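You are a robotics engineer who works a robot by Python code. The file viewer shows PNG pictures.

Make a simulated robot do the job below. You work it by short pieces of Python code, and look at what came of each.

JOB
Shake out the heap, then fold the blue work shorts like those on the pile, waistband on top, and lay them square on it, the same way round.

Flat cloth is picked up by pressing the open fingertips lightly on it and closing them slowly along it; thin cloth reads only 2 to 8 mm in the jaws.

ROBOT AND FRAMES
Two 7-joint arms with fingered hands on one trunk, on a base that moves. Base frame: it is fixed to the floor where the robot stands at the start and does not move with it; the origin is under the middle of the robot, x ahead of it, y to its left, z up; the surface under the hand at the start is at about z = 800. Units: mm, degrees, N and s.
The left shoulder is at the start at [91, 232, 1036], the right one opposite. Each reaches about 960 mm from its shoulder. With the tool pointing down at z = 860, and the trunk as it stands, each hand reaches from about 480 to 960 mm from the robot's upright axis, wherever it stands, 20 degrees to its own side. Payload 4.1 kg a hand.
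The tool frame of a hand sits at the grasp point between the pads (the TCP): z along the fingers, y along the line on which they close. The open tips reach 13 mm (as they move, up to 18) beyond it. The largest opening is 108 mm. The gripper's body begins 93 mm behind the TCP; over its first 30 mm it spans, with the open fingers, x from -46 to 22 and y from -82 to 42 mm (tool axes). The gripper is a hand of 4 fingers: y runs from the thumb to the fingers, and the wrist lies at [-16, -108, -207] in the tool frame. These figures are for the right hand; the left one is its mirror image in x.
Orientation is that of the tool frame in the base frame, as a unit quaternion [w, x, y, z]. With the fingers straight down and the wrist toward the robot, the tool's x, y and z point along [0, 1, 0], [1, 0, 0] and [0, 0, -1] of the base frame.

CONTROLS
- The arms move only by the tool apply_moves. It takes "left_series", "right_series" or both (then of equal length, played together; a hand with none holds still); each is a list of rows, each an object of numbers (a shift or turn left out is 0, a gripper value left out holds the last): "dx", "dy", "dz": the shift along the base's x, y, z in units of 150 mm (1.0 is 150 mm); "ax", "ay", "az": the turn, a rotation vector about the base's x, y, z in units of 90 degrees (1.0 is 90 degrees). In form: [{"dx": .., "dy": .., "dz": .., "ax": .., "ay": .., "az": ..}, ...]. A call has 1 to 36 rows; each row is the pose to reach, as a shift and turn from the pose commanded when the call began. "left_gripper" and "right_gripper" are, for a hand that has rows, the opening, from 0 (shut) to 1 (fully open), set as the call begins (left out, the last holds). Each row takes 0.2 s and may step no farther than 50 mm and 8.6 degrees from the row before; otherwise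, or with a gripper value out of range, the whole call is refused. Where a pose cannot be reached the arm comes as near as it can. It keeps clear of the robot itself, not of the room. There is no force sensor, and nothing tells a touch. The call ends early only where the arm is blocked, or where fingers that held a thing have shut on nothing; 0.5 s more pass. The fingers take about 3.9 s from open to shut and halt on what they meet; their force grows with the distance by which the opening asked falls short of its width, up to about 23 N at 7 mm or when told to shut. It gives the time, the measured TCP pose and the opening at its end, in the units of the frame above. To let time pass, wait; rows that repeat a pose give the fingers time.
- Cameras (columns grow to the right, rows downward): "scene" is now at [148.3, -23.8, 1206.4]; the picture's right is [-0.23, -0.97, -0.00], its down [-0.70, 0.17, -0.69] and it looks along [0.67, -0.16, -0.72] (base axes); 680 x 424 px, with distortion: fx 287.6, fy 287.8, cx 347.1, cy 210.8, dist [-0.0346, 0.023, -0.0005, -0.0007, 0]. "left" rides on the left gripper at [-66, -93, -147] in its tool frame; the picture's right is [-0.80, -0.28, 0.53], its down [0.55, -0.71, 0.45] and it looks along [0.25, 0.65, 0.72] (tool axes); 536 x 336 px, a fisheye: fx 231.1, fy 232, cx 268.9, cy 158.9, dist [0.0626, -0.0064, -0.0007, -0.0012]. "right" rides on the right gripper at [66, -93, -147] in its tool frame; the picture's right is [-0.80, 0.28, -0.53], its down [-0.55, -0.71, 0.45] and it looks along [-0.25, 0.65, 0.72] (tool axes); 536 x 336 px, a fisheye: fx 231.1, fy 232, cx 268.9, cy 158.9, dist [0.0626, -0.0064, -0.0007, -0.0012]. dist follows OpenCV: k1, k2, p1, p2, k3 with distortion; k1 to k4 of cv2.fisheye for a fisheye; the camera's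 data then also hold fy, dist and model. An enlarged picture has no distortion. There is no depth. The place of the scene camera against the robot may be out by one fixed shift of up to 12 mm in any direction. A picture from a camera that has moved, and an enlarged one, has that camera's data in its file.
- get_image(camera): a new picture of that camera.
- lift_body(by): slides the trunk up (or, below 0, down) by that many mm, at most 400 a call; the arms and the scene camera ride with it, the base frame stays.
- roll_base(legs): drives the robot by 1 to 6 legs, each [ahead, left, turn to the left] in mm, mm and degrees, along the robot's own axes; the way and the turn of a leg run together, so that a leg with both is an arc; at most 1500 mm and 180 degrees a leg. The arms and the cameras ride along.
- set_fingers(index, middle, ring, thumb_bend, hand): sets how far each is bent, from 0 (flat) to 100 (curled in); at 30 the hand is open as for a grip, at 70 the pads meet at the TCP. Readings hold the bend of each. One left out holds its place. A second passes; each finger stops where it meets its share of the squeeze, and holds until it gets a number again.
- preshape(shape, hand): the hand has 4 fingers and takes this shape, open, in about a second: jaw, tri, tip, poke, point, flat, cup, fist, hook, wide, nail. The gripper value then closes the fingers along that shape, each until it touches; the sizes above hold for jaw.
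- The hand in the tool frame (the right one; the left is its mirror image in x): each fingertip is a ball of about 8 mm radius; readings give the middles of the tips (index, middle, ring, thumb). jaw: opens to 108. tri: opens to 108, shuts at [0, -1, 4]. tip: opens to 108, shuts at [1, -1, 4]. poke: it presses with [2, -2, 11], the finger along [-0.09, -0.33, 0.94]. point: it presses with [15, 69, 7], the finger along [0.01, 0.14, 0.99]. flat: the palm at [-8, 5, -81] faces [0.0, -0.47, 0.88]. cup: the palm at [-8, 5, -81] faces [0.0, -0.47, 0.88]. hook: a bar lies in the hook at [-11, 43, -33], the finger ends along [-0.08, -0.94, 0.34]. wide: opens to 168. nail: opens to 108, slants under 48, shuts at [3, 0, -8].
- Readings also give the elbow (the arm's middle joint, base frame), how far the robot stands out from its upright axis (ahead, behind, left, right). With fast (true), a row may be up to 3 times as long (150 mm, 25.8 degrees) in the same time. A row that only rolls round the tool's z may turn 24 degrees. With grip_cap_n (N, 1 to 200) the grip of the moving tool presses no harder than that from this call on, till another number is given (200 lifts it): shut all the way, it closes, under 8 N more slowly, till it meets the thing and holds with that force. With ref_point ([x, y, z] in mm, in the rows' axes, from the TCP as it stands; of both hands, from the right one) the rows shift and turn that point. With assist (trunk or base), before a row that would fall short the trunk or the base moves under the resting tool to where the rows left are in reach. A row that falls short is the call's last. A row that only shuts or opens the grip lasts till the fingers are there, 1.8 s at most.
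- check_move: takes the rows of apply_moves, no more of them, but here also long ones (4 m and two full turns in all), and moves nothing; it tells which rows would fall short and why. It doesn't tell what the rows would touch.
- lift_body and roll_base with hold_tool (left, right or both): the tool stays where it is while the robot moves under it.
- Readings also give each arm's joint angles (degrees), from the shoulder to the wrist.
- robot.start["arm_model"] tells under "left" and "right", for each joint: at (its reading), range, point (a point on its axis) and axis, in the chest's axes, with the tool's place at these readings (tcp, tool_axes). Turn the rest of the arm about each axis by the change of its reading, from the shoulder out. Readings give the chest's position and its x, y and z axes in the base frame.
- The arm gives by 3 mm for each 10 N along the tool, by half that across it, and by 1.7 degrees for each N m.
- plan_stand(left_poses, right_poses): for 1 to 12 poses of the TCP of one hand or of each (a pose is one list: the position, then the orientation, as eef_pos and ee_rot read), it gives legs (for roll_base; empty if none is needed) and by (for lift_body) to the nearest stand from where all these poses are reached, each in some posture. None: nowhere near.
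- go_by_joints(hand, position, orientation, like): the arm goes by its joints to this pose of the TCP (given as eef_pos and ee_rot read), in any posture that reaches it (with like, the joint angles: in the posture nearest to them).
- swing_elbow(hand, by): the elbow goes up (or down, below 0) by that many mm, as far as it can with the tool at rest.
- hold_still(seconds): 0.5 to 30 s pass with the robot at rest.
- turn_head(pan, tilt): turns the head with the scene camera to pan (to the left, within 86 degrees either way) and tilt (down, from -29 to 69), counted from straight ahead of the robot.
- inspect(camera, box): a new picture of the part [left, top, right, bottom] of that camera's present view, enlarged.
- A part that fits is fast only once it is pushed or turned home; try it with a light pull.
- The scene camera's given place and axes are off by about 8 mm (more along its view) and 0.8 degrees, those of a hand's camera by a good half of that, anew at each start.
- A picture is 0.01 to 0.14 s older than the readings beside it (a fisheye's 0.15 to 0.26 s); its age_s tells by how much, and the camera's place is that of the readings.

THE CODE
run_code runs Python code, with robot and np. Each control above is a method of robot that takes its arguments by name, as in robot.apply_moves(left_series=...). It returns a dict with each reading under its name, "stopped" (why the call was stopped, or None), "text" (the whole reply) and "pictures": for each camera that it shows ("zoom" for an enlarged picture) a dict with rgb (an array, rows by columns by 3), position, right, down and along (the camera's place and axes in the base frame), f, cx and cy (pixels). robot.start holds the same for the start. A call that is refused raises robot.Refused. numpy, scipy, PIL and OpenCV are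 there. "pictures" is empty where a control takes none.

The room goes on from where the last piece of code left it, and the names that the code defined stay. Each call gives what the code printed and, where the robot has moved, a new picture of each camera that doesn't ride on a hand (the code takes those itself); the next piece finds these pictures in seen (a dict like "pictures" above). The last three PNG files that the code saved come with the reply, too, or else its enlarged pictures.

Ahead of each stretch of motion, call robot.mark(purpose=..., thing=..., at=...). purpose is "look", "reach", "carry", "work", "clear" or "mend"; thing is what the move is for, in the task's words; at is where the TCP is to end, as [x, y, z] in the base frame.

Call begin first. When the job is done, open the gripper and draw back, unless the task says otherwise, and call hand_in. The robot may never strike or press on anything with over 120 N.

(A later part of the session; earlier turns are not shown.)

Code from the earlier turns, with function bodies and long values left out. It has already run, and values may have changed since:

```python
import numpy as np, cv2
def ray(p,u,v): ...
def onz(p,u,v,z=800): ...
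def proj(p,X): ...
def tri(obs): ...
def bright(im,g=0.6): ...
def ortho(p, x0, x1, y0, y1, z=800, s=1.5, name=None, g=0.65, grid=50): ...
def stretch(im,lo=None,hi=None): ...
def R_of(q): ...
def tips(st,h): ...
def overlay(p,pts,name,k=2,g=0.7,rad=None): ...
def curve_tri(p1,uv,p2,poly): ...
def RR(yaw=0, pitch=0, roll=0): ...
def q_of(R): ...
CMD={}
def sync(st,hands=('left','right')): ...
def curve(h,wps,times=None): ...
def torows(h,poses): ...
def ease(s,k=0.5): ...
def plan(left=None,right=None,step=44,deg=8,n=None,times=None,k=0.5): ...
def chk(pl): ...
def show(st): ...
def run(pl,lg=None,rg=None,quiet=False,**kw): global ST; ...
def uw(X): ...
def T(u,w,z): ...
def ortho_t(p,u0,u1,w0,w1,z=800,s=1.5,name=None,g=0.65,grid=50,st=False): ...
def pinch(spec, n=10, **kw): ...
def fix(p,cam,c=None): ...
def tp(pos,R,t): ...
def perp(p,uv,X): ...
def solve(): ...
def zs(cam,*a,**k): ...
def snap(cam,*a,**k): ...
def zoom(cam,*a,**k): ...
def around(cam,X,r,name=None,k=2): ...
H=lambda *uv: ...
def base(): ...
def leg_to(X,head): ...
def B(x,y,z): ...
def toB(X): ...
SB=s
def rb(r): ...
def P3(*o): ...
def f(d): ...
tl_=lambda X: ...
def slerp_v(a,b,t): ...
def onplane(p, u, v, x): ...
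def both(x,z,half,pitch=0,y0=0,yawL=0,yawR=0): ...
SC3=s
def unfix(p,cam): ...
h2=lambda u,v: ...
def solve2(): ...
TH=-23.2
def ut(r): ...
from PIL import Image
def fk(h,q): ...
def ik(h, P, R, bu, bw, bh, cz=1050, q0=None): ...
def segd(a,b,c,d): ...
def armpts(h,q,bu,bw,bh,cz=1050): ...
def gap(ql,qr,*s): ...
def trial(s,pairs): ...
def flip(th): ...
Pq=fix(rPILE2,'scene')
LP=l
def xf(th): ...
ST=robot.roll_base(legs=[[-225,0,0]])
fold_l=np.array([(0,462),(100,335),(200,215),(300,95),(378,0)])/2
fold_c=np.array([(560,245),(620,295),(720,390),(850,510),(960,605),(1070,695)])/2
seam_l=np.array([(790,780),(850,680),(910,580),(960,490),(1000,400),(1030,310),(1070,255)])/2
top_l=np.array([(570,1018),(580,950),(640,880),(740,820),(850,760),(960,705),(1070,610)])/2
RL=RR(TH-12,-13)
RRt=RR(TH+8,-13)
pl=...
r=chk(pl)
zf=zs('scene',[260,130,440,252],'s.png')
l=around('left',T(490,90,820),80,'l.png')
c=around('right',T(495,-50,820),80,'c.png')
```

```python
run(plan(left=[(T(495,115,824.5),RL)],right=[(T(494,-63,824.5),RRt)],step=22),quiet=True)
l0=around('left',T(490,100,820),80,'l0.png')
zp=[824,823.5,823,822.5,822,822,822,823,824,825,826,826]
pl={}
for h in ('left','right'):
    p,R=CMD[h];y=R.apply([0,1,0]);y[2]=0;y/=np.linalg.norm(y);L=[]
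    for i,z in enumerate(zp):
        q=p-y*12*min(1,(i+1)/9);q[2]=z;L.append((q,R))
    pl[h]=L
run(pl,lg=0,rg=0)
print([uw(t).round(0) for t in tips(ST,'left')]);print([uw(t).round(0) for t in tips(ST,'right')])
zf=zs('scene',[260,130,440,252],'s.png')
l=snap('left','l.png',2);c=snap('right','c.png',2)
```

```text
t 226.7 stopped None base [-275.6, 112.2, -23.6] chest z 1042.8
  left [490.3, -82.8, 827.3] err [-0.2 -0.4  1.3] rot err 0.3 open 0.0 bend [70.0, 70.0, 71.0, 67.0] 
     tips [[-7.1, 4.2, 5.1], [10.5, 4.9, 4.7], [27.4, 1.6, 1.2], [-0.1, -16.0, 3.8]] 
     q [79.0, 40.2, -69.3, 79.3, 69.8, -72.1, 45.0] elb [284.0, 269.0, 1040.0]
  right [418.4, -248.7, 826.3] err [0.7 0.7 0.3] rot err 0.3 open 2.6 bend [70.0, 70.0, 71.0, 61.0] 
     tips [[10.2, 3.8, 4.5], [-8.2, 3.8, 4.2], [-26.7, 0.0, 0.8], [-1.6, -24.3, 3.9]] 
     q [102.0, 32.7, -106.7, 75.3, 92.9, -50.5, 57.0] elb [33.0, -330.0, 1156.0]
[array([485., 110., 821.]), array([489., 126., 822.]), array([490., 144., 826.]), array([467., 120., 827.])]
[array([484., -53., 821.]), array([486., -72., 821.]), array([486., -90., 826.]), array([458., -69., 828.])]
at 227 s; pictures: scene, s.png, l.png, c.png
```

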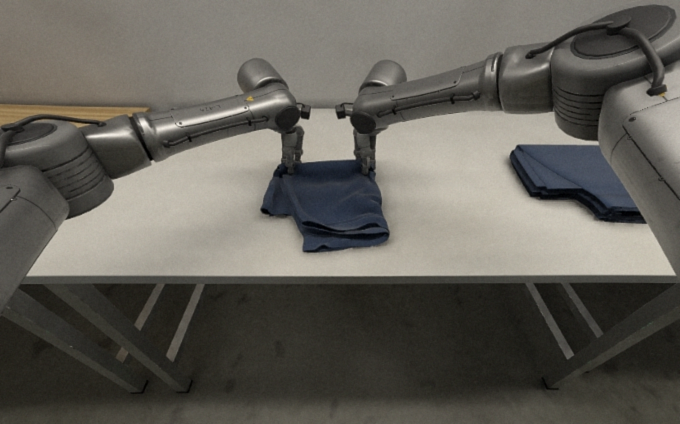

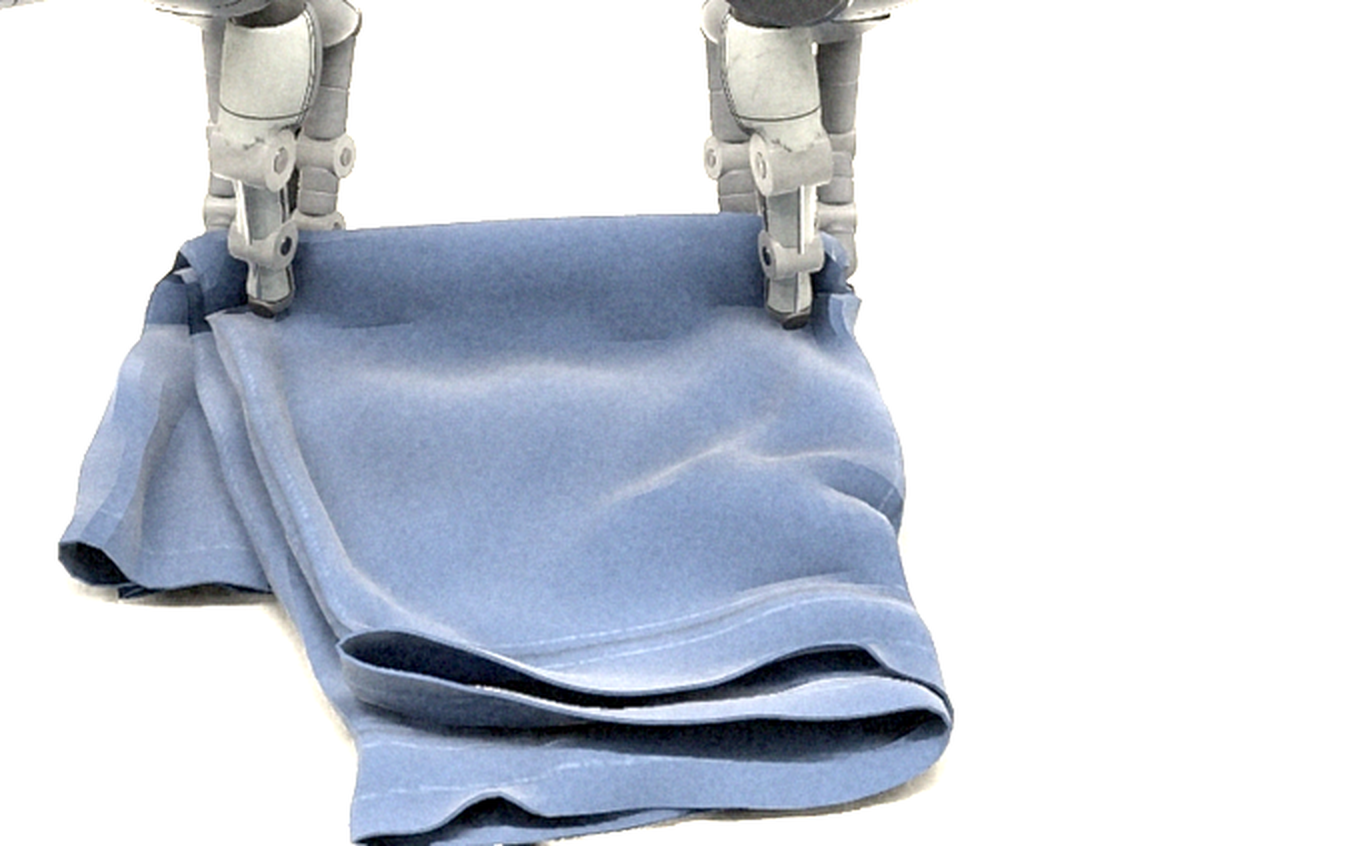

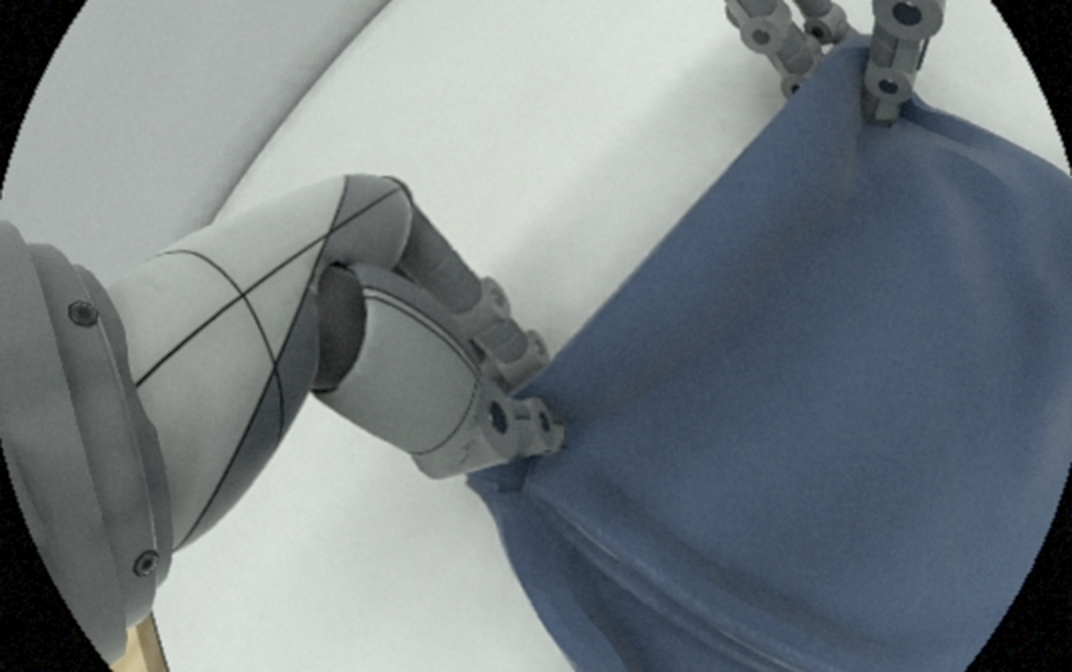

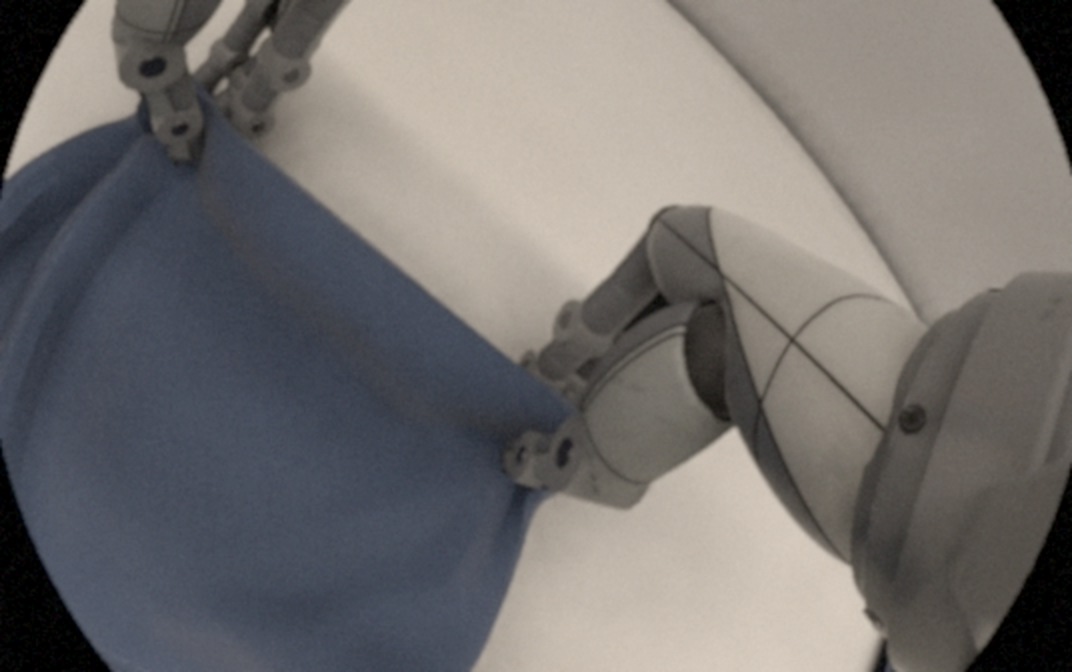

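```python
for n,p in (('sb',SB),('sc3',SC3)):
    print(n,p['rgb'].shape,np.round(p['position']),np.round(p['along'],2))
    im=Image.fromarray(bright(p['rgb']) if True else p['rgb']);im.resize((im.width*2,im.height*2)).save(n+'.png')
print(uw(CMD['left'][0]),uw(CMD['right'][0]))
for bu in (-298,-250,-200):
  for cz in (1043,1120):
    print(bu,cz)
    for (u,z,pit) in [(275,1120,-5),(400,1000,-15),(556,868,-25),(600,880,-20)]:
        print('   ',ik('left',T(u,-556,z),RR(TH-12,pit),bu,-648,0,cz)[:3],ik('right',T(u,-739,z),RR(TH+8,pit),bu,-648,0,cz)[:3])
```

```text
sb (424, 680, 3) [-156.   14. 1484.] [ 0.67 -0.32 -0.67]
sc3 (424, 680, 3) [-292.   77. 1254.] [ 0.67 -0.33 -0.67]
[483.3 117.5 826. ] [482.1 -64.7 826. ]
-298 1043
    (array([101.,  58., -56., 117.,  90., -94.,  71.]), np.float64(0.0), np.float64(0.0)) (array([132.,  63., -98., 118., 101., -68.,  72.]), np.float64(0.0), np.float64(0.0))
    (array([ 92.,  46., -63.,  93.,  82., -89.,  54.]), np.float64(0.0), np.float64(0.0)) (array([ 117.,   48., -102.,   93.,  103.,  -63.,   57.]), np.float64(0.0), np.float64(0.0))
    (array([ 94.,  14., -76.,  21.,  90., -75.,  15.]), np.float64(12.0), np.float64(5.4)) (array([ 94.,  14., -78.,  21.,  91., -75.,  19.]), np.float64(11.5), np.float64(5.2))
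    (array([ 94.,  14., -79.,  21.,  90., -66.,  15.]), np.float64(20.8), np.float64(9.2)) (array([ 94.,  14., -80.,  21.,  90., -66.,  19.]), np.float64(20.3), np.float64(9.0))
-298 1120
    (array([ 93.,  58., -59., 125.,  82., -90.,  75.]), np.float64(0.0), np.float64(0.0)) (array([ 126.,   63., -101.,  125.,   90.,  -63.,   81.]), np.float64(0.0), np.float64(0.0))
    (array([ 85.,  45., -66.,  97.,  76., -84.,  57.]), np.float64(0.0), np.float64(0.0)) (array([ 112.,   47., -106.,   97.,   96.,  -56.,   63.]), np.float64(0.0), np.float64(0.0))
    (array([ 89.,  12., -79.,  21.,  90., -68.,  15.]), np.float64(12.3), np.float64(5.5)) (array([ 89.,  12., -80.,  21.,  91., -69.,  19.]), np.float64(11.8), np.float64(5.3))
    (array([ 89.,  13., -82.,  21.,  90., -60.,  16.]), np.float64(21.2), np.float64(9.1)) (array([ 89.,  12., -83.,  21.,  90., -60.,  20.]), np.float64(20.7), np.float64(8.9))
-250 1043
    (array([103.,  61., -55., 125.,  94., -94.,  77.]), np.float64(0.0), np.float64(0.0)) (array([135.,  66., -96., 125., 102., -69.,  77.]), np.float64(0.0), np.float64(0.0))
    (array([ 91.,  50., -63., 104.,  84., -90.,  61.]), np.float64(0.0), np.float64(0.0)) (array([ 120.,   53., -103.,  104.,  101.,  -62.,   64.]), np.float64(0.0), np.float64(0.0))
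    (array([ 89.,  22., -67.,  43.,  81., -84.,  26.]), np.float64(0.0), np.float64(0.0)) (array([ 98.,  24., -95.,  43., 106., -73.,  29.]), np.float64(0.0), np.float64(0.0))
    (array([ 95.,  14., -76.,  21.,  90., -74.,  14.]), np.float64(3.7), np.float64(1.7)) (array([ 95.,  14., -78.,  21.,  91., -74.,  19.]), np.float64(3.2), np.float64(1.4))
-250 1120
    (array([ 95.,  61., -58., 133.,  85., -91.,  81.]), np.float64(0.0), np.float64(0.0)) (array([128.,  66., -99., 133.,  90., -65.,  87.]), np.float64(0.0), np.float64(0.0))
    (array([ 84.,  49., -66., 108.,  77., -85.,  64.]), np.float64(0.0), np.float64(0.0)) (array([ 114.,   52., -107.,  109.,   92.,  -56.,   71.]), np.float64(0.0), np.float64(0.0))
    (array([ 84.,  20., -69.,  42.,  79., -78.,  26.]), np.float64(0.0), np.float64(0.0)) (array([ 93.,  22., -97.,  43., 104., -67.,  30.]), np.float64(0.0), np.float64(0.0))
    (array([ 89.,  12., -78.,  21.,  89., -68.,  15.]), np.float64(3.5), np.float64(1.6)) (array([ 90.,  12., -81.,  21.,  91., -68.,  19.]), np.float64(3.0), np.float64(1.3))
-200 1043
    (array([106.,  64., -54., 132.,  99., -94.,  83.]), np.float64(0.0), np.float64(0.0)) (array([138.,  69., -94., 133., 105., -71.,  82.]), np.float64(0.0), np.float64(0.0))
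    (array([ 91.,  54., -62., 115.,  86., -90.,  68.]), np.float64(0.0), np.float64(0.0)) (array([ 123.,   57., -104.,  115.,  100.,  -62.,   71.]), np.float64(0.0), np.float64(0.0))
    (array([ 85.,  33., -68.,  69.,  81., -85.,  40.]), np.float64(0.0), np.float64(0.0)) (array([ 102.,   35., -101.,   69.,  106.,  -66.,   43.]), np.float64(0.0), np.float64(0.0))
    (array([ 87.,  29., -68.,  58.,  79., -81.,  34.]), np.float64(0.0), np.float64(0.0)) (array([101.,  31., -99.,  59., 104., -65.,  38.]), np.float64(0.0), np.float64(0.0))
-200 1120
    (array([ 98.,  63., -57., 141.,  89., -91.,  88.]), np.float64(0.0), np.float64(0.0)) (array([109.,  67., -70., 141.,  91., -84.,  92.]), np.float64(0.2), np.float64(0.1))
    (array([ 84.,  53., -65., 118.,  77., -87.,  71.]), np.float64(0.0), np.float64(0.0)) (array([ 116.,   55., -107.,  119.,   88.,  -57.,   79.]), np.float64(0.0), np.float64(0.0))
    (array([ 80.,  31., -71.,  68.,  77., -79.,  41.]), np.float64(0.0), np.float64(0.0)) (array([  97.,   32., -103.,   69.,  103.,  -60.,   45.]), np.float64(0.0), np.float64(0.0))
    (array([ 82.,  28., -70.,  58.,  76., -75.,  35.]), np.float64(0.0), np.float64(0.0)) (array([  96.,   29., -102.,   59.,  101.,  -58.,   41.]), np.float64(0.0), np.float64(0.0))
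at 227 s; pictures: sb.png, sc3.png
```

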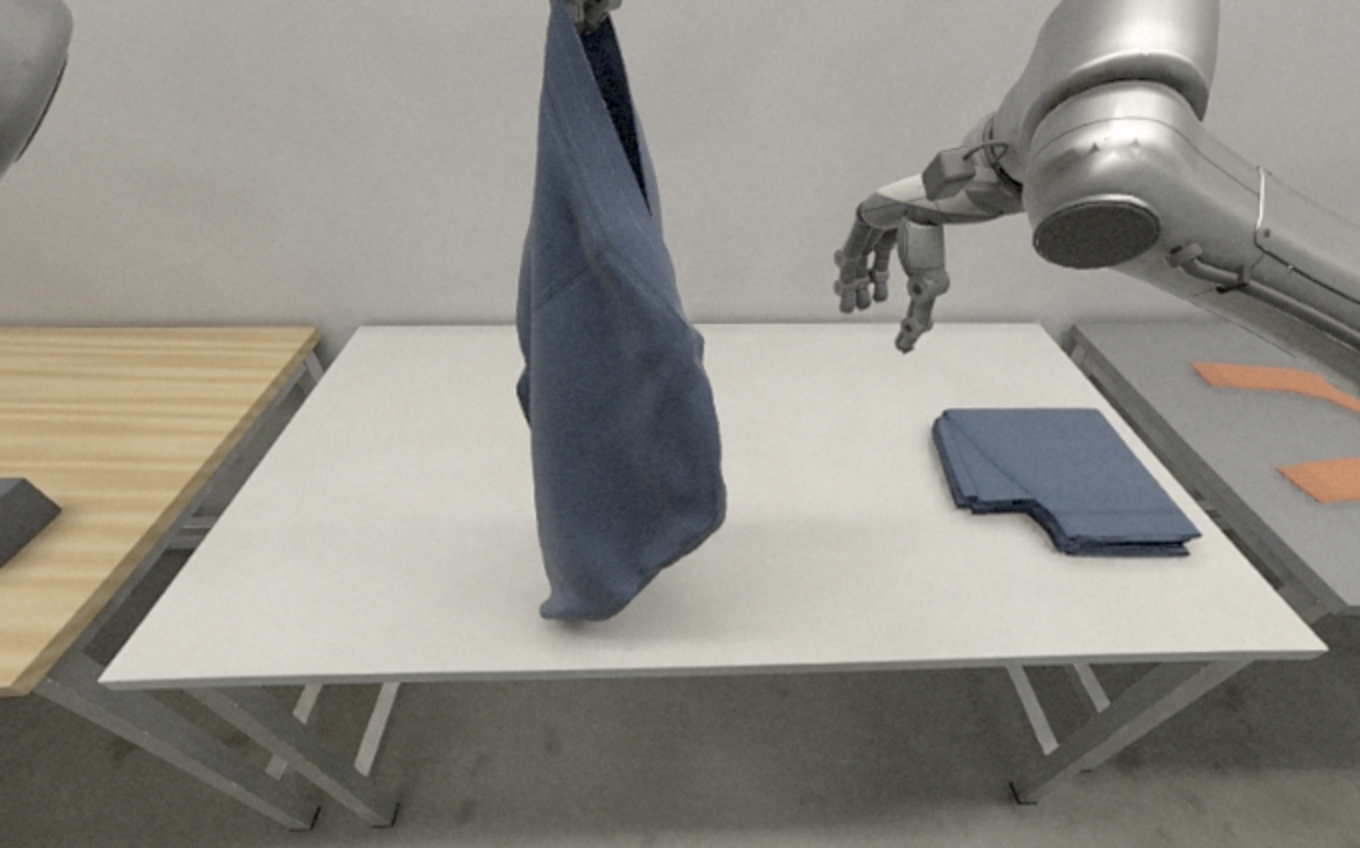

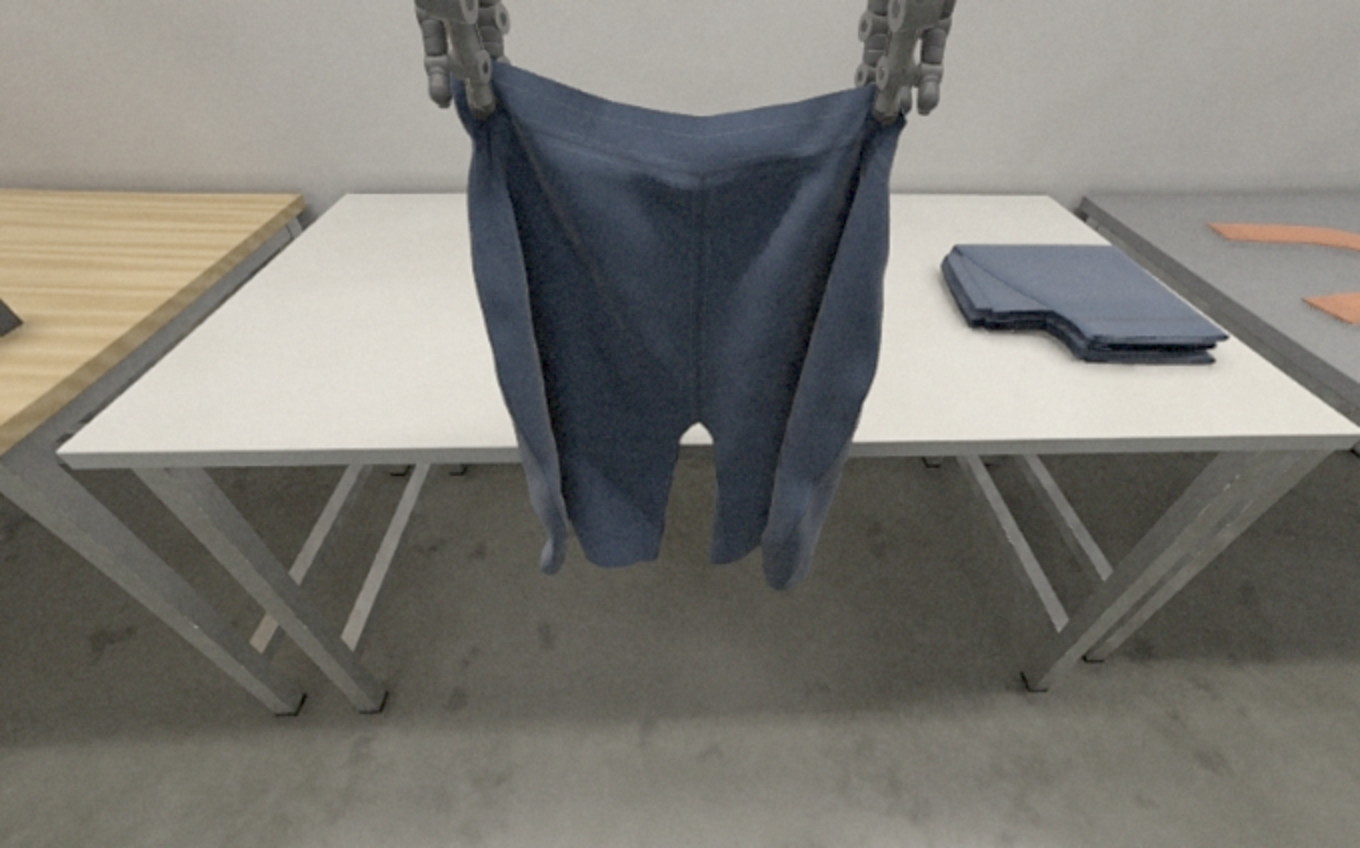

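```python
def hold(u,z,pit,dw=0,sp=0): return (T(u+0.5,117.5+dw+sp,z),RR(TH-12,pit)),(T(u-0.5,-64.7+dw-sp,z),RR(TH+8,pit))
W=[hold(452,872,-13),hold(335,1000,-10,0,1),hold(208,1120,-8,0,1)]
pl=plan(left=[w[0] for w in W],right=[w[1] for w in W],step=34);r=chk(pl)
assert 'every row' in r['text']
robot.mark(purpose='carry',thing='folded blue work shorts onto the pile',at=[float(x) for x in T(556,-739,868)])
run(pl)
zf=zs('scene',[200,60,500,400],'s.png')
l=snap('left','l.png',2);c=snap('right','c.png',2)
```

```text
15 rows: every row is in reach
left fingertips at the last pose, as now bent (base frame): [[236.0, 19.0, 1115.0], [249.0, 37.0, 1115.0], [255.0, 49.0, 1120.0], [225.0, 37.0, 1119.0]]
right fingertips at the last pose, as now bent (base frame): [[168.0, -132.0, 1116.0], [167.0, -151.0, 1114.0], [160.0, -168.0, 1119.0], [147.0, -138.0, 1120.0]]
t 230.6 stopped None base [-275.6, 112.3, -23.6] chest z 1043.2
  left [238.5, 26.7, 1120.6] err [ 0.2 -0.1  0.6] rot err 0.4 open 0.0 bend [68.0, 70.0, 72.0, 67.0] 
     tips [[-9.2, 3.9, 4.7], [14.3, 4.0, 5.3], [27.7, 1.1, 0.3], [0.4, -15.3, 4.2]] 
     q [100.3, 65.6, -50.2, 126.7, 98.8, -97.4, 74.9] elb [237.0, 400.0, 1213.0]
  right [165.1, -141.2, 1120.0] err [0.3 0.9 0. ] rot err 0.2 open 0.0 bend [70.0, 70.0, 71.0, 66.0] 
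     tips [[10.4, 3.3, 4.9], [-6.0, 5.4, 6.5], [-27.5, 2.4, 0.8], [0.3, -16.7, 4.0]] 
     q [138.7, 61.0, -97.0, 123.3, 107.9, -69.1, 79.0] elb [-175.0, -362.0, 1363.0]
at 232 s; pictures: scene, s.png, l.png, c.png
```

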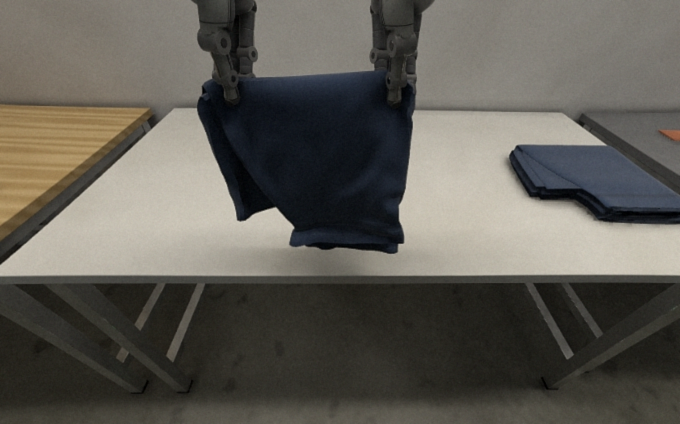

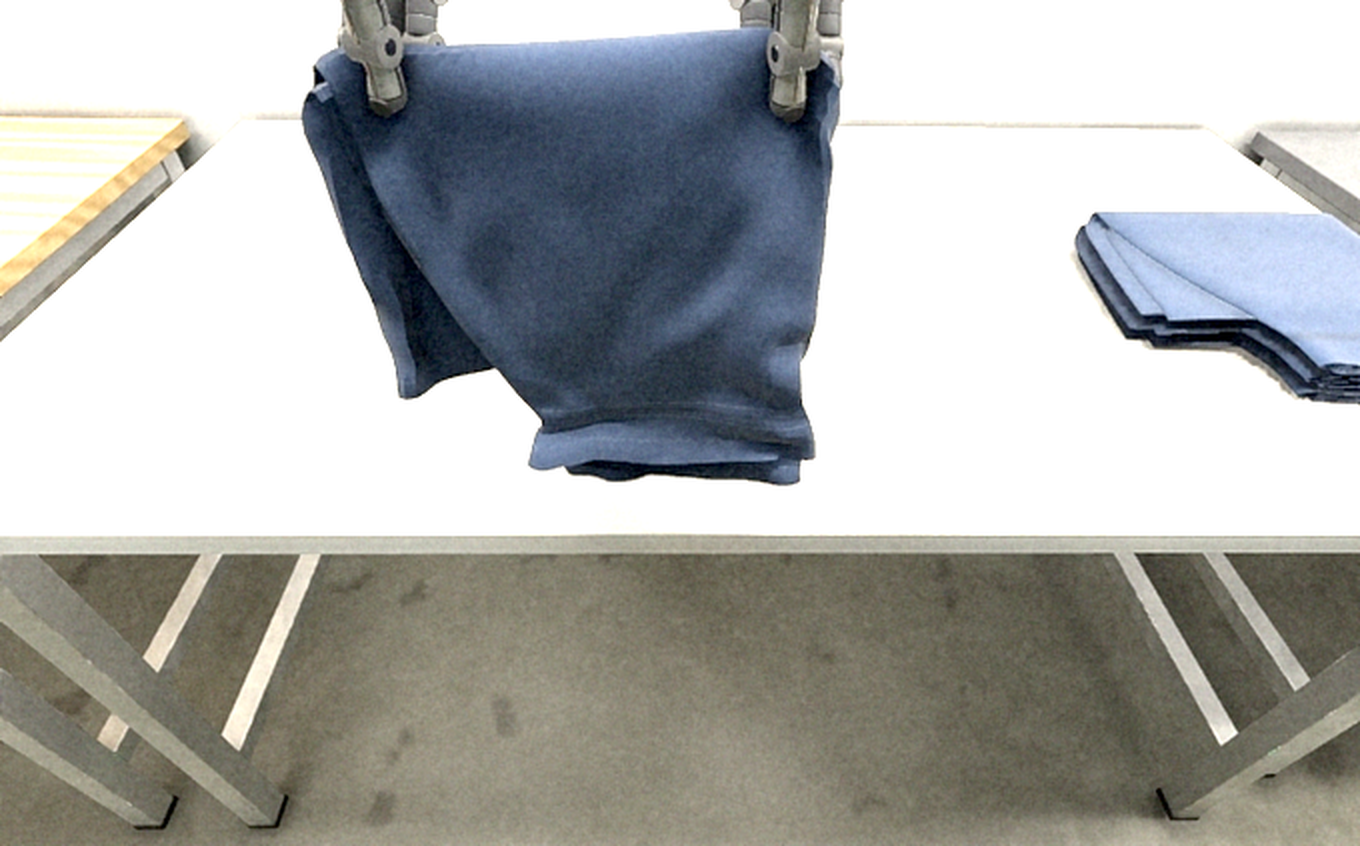

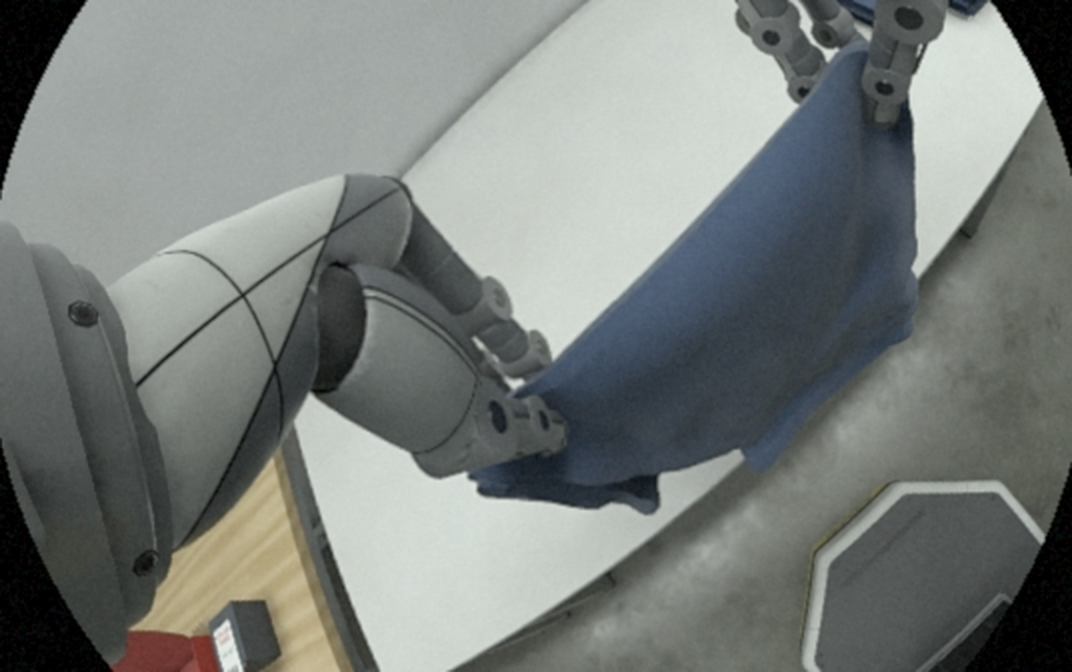

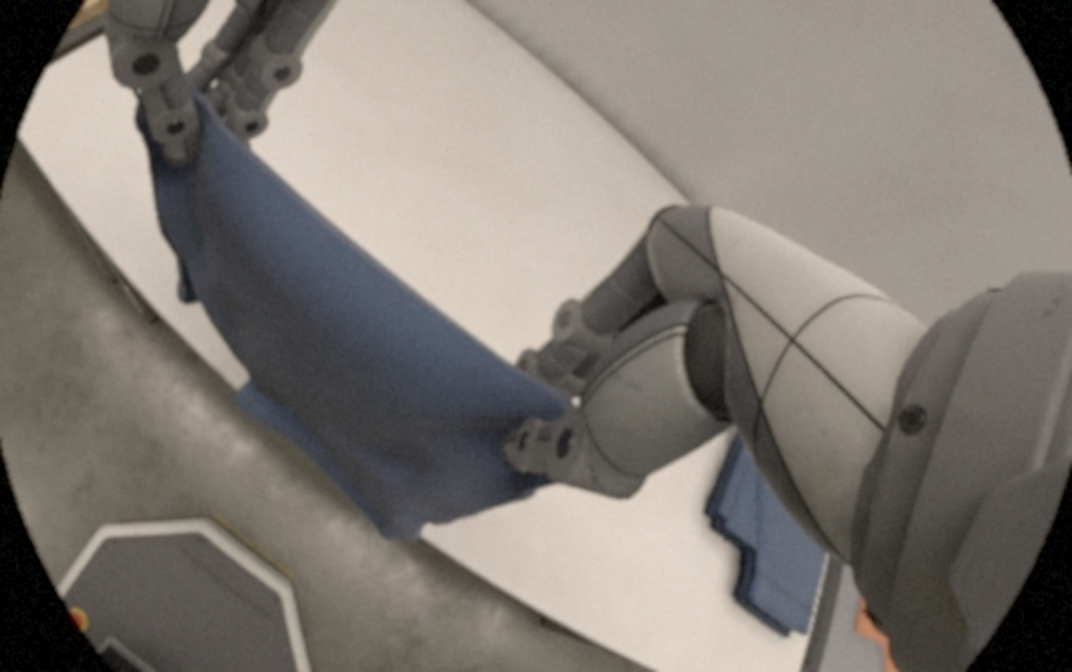

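```python
P3_=zs('scene',[490,125,680,243],'p.png')
c3=around('right',T(440,-640,830),170,'c.png')
print('band left (outer)',ut(tri([(zf,*H(531,464)),(l,*H(757,470)),(c,*H(237,403))])))
print('band right (outer)',ut(tri([(zf,*H(814,455)),(l,*H(910,335)),(c,*H(400,540))])))
print('hem left',ut(tri([(zf,*H(403,395)),(l,*H(655,510)),(c,*H(183,298))])))
```

```text
band left (outer) ([149.2, 72.4, 899.1], [1.3, 3.8, 4.2])
band right (outer) ([140.6, -93.8, 912.7], [11.8, 14.7, 5.7])
hem left ([172.7, 148.6, 937.7], [3.3, 3.8, 4.8])
at 234 s; pictures: p.png, c.png
```

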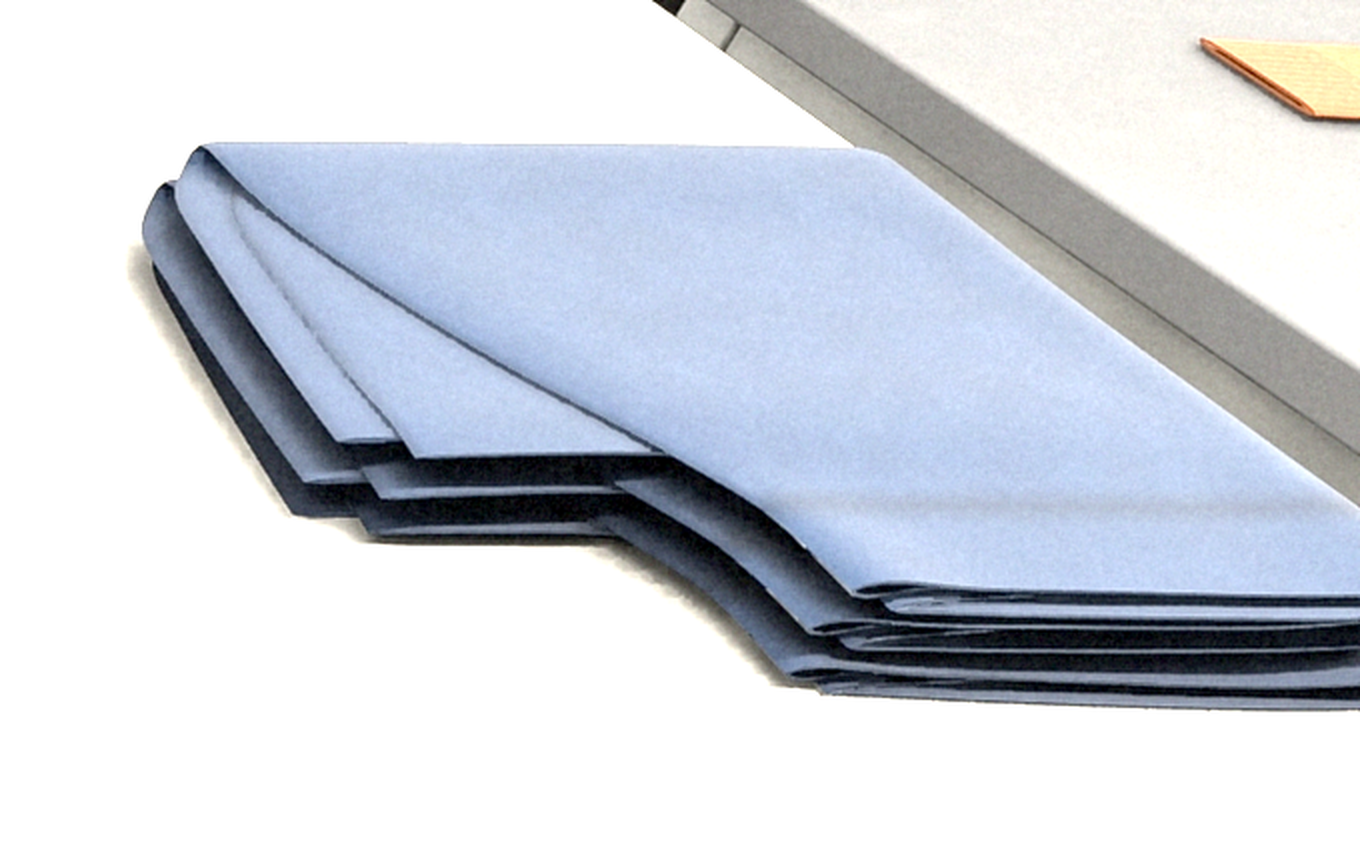

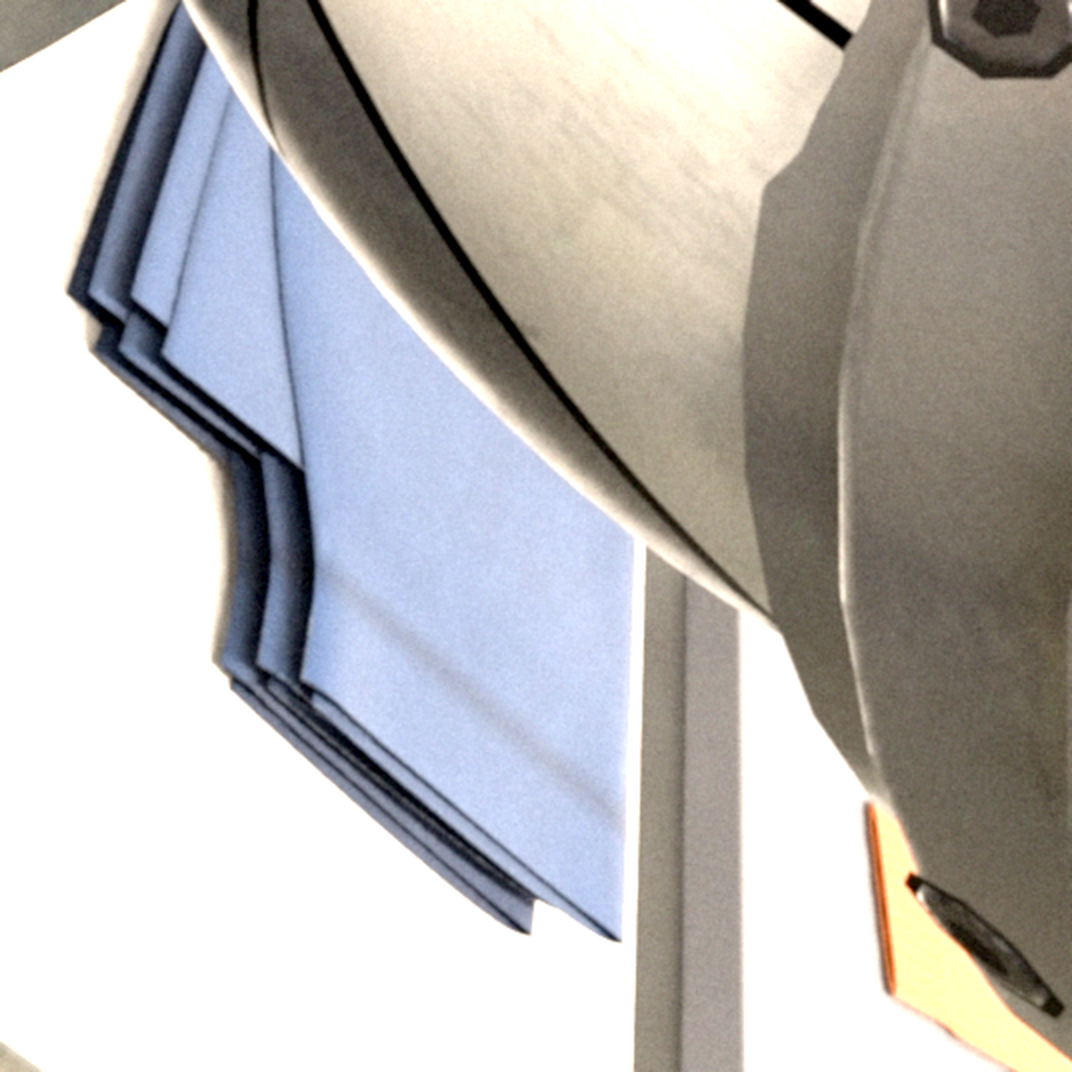

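```python
print('waist right',ut(tri([(Pq,*H(1242,634)),(LP,*H(906,162)),(c3,*H(620,940))])))
print('waist left',ut(tri([(Pq,*H(678,637)),(LP,*H(952,268)),(c3,*H(302,680)),(P3_,*H(855,594))])))
print('hem top',ut(tri([(Pq,*H(297,487)),(LP,*H(788,503)),(c3,*H(163,356)),(P3_,*H(414,458))])))
print('hem low',ut(tri([(Pq,*H(228,464)),(LP,*H(758,560)),(c3,*H(132,297)),(P3_,*H(337,441))])))
print('fold left',ut(tri([(Pq,*H(146,110)),(LP,*H(258,890)),(P3_,*H(200,150))])))
print('far edge',[uw(onz(P3_,*H(*uv),846)).round(0) for uv in [(220,143),(500,145),(850,148)]])
print('right edge',[uw(onz(P3_,*H(*uv),845)).round(0) for uv in [(895,160),(1100,315),(1355,505)]],[uw(onz(c3,*H(*uv),845)).round(0) for uv in [(634,545),(628,750),(621,930)]])
```

```text
waist right ([311.8, -783.9, 845.3], [1.6, 1.0, 2.1])
waist left ([315.3, -596.5, 841.2], [1.1, 1.0, 1.7, 1.1])
hem top ([384.5, -497.7, 839.3], [0.5, 0.4, 0.7, 0.6])
hem low ([398.0, -479.6, 836.2], [0.2, 0.7, 0.6, 0.7])
fold left ([579.6, -512.5, 846.3], [0.9, 2.3, 1.5])
far edge [array([ 583., -522.,  846.]), array([ 583., -637.,  846.]), array([ 583., -781.,  846.])]
right edge [array([ 576., -795.,  845.]), array([ 464., -790.,  845.]), array([ 354., -786.,  845.])] [array([ 465., -786.,  845.]), array([ 382., -784.,  845.]), array([ 317., -783.,  845.])]
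at 234 s; pictures: none, as the robot has not moved
```

```python
lg_=leg_to(T(-215,-670,0),TH-1.5);print(lg_)
ST=robot.roll_base(legs=[lg_]);sync(ST);hd=base()[1];print(uw(base()[0]),hd-TH,ST['stopped'])
print(uw(CMD['left'][0]),uw(CMD['right'][0]))
zf=zs('scene',[200,60,500,330],'s.png')
l=snap('left','l.png',2);c=snap('right','c.png',2)
```

```text
[93.56325011101264, -663.1986098772892, -1.0999999999999943]
[-215.8 -653.7    0. ] -1.3000000000000007 None
[ 293.6 -536.4 1120.5] [ 290.3 -719.5 1119.7]
at 238 s; pictures: scene, s.png, l.png, c.png
```

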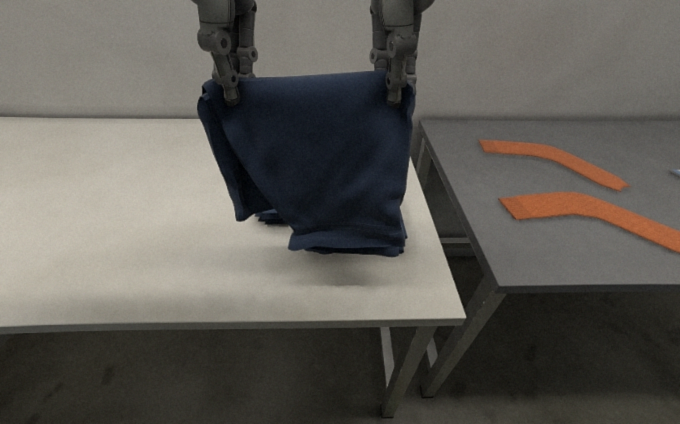

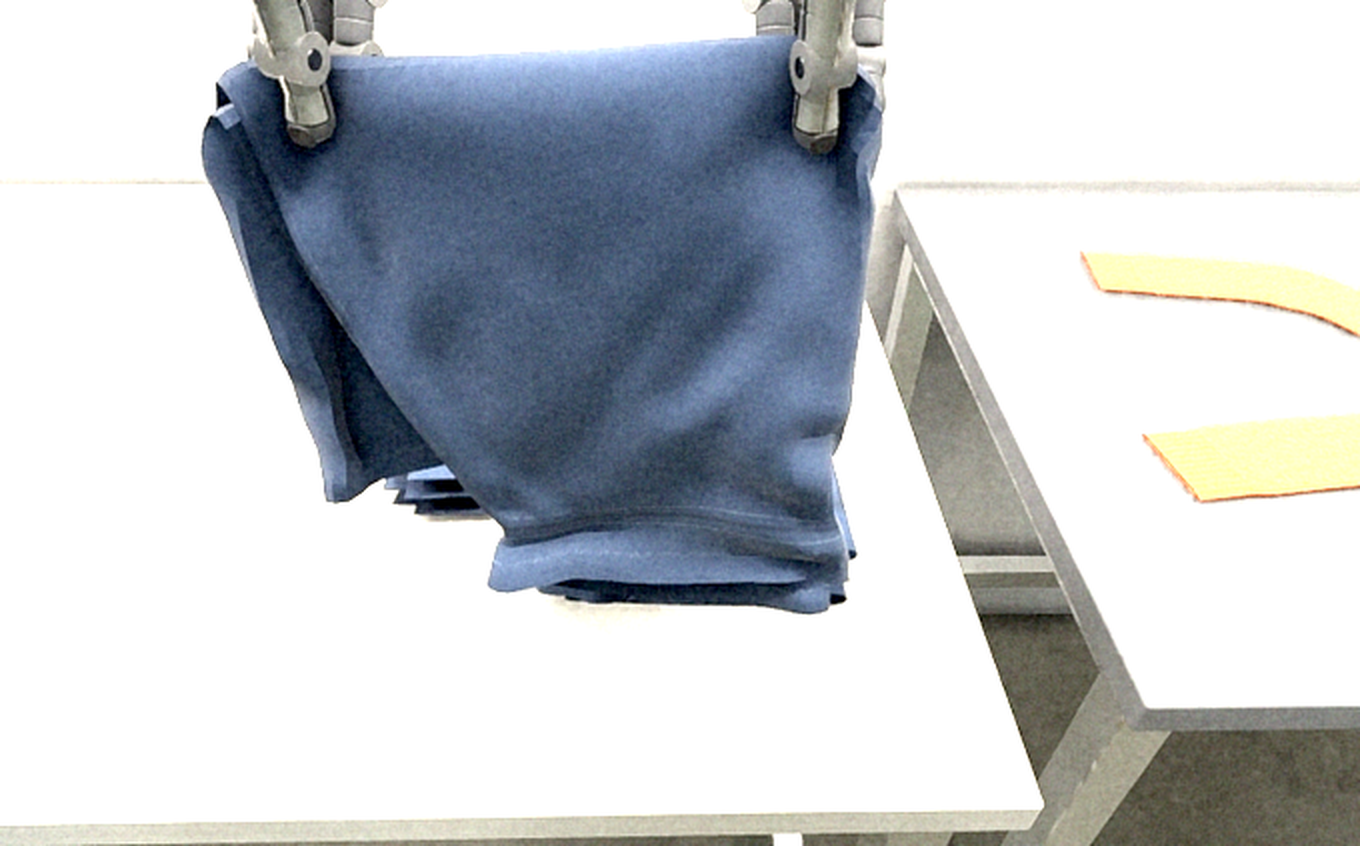

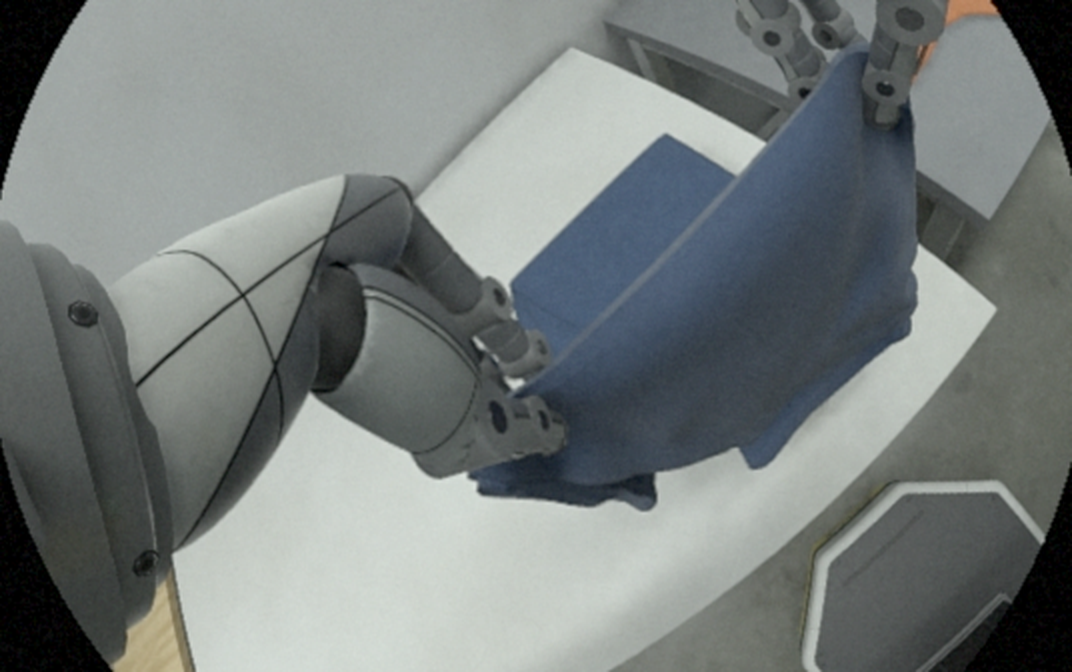

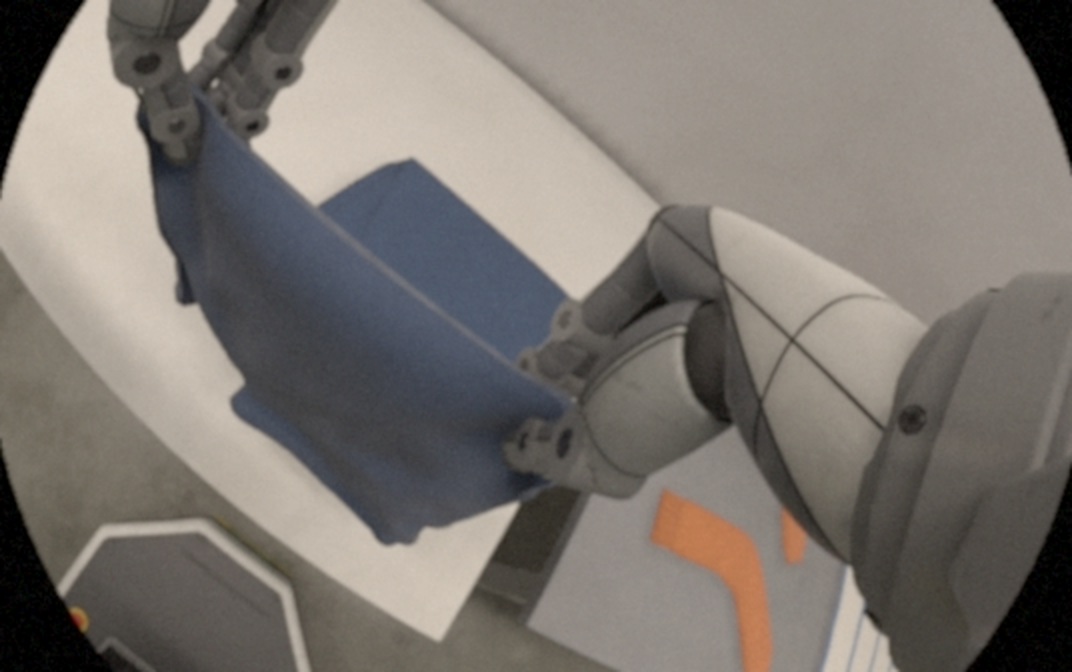

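```python
print('far right',uw(onz(l,*H(666,134),843)).round(0))
print('far left',uw(onz(l,*H(511,288),843)).round(0),uw(onz(c,*H(413,158),843)).round(0),ut(tri([(l,*H(511,288)),(c,*H(413,158))])))
print('near right',uw(onz(zf,*H(857,555),845)).round(0))
print('hem low',uw(onz(zf,*H(385,489),836)).round(0))
print('right edge l',uw(onz(l,*H(735,176),845)).round(0),' far edge c',uw(onz(c,*H(568,295),843)).round(0))
print('band left (outer)',ut(tri([(zf,*H(490,587)),(l,*H(755,468)),(c,*H(232,405))])))
print('hem left',ut(tri([(zf,*H(335,498)),(l,*H(650,508)),(c,*H(181,300))])))
for uv in [(540,590),(700,603),(820,612)]:
    d=ray(zf,*H(*uv));P0=np.array(zf['position']);print([uw(P0+d*(z-P0[2])/d[2]).round(0) for z in (850,865,880)])
```

```text
far right [ 579. -787.  843.]
far left [ 578. -513.  843.] [ 583. -517.  843.] ([606.2, -507.6, 812.8], [2.1, 2.1])
near right [ 304. -789.  845.]
hem low [ 375. -485.  836.]
right edge l [ 464. -786.  845.]  far edge c [ 580. -777.  843.]
band left (outer) ([232.8, -581.1, 899.2], [1.2, 1.1, 2.2])
hem left ([259.3, -505.7, 936.5], [1.6, 1.5, 2.6])
[array([ 273., -598.,  850.]), array([ 260., -600.,  865.]), array([ 248., -602.,  880.])]
[array([ 263., -690.,  850.]), array([ 250., -689.,  865.]), array([ 238., -688.,  880.])]
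[array([ 255., -758.,  850.]), array([ 243., -754.,  865.]), array([ 231., -750.,  880.])]
at 238 s; pictures: none, as the robot has not moved
```

```python
def hold(u,z,pit,wc): 
    return (T(u+2,wc+92,z),RR(TH-13.3,pit)),(T(u-2,wc-92,z),RR(TH+6.7,pit))
W=[hold(333,1088,-10,-646),hold(392,1028,-13,-650),hold(480,938,-18,-651),hold(546,872,-22,-652)]
pl=plan(left=[w[0] for w in W],right=[w[1] for w in W],step=24);r=chk(pl)
assert 'every row' in r['text']
run(pl)
zf=zs('scene',[265,130,445,285],'s.png')
l=snap('left','l.png',2);c=snap('right','c.png',2)
```

```text
19 rows: every row is in reach
left fingertips at the last pose, as now bent (base frame): [[279.0, -739.0, 866.0], [293.0, -721.0, 866.0], [300.0, -709.0, 871.0], [271.0, -722.0, 874.0]]
right fingertips at the last pose, as now bent (base frame): [[210.0, -889.0, 866.0], [207.0, -905.0, 865.0], [200.0, -924.0, 870.0], [191.0, -893.0, 874.0]]
t 242.6 stopped None base [-456.0, -515.8, -24.5] chest z 1045.5
  left [281.6, -731.0, 873.9] err [-1.5 -0.4  1.9] rot err 0.2 open 0.0 bend [69.0, 70.0, 72.0, 68.0] 
     tips [[-9.2, 3.9, 4.7], [14.3, 4.0, 5.3], [28.0, 0.2, 0.4], [0.4, -15.3, 4.2]] 
     q [85.0, 36.7, -68.2, 73.2, 79.9, -82.5, 41.4] elb [103.0, -402.0, 1075.0]
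  right [206.1, -897.4, 873.0] err [-0.8  0.7  1. ] rot err 0.2 open 0.0 bend [70.0, 70.0, 71.0, 66.0] 
     tips [[10.4, 3.3, 4.9], [-6.0, 5.4, 6.5], [-27.5, 2.4, 0.8], [0.1, -17.3, 4.3]] 
     q [103.8, 34.3, -101.7, 71.2, 104.3, -62.9, 47.1] elb [-158.0, -966.0, 1176.0]
at 243 s; pictures: scene, s.png, l.png, c.png
```

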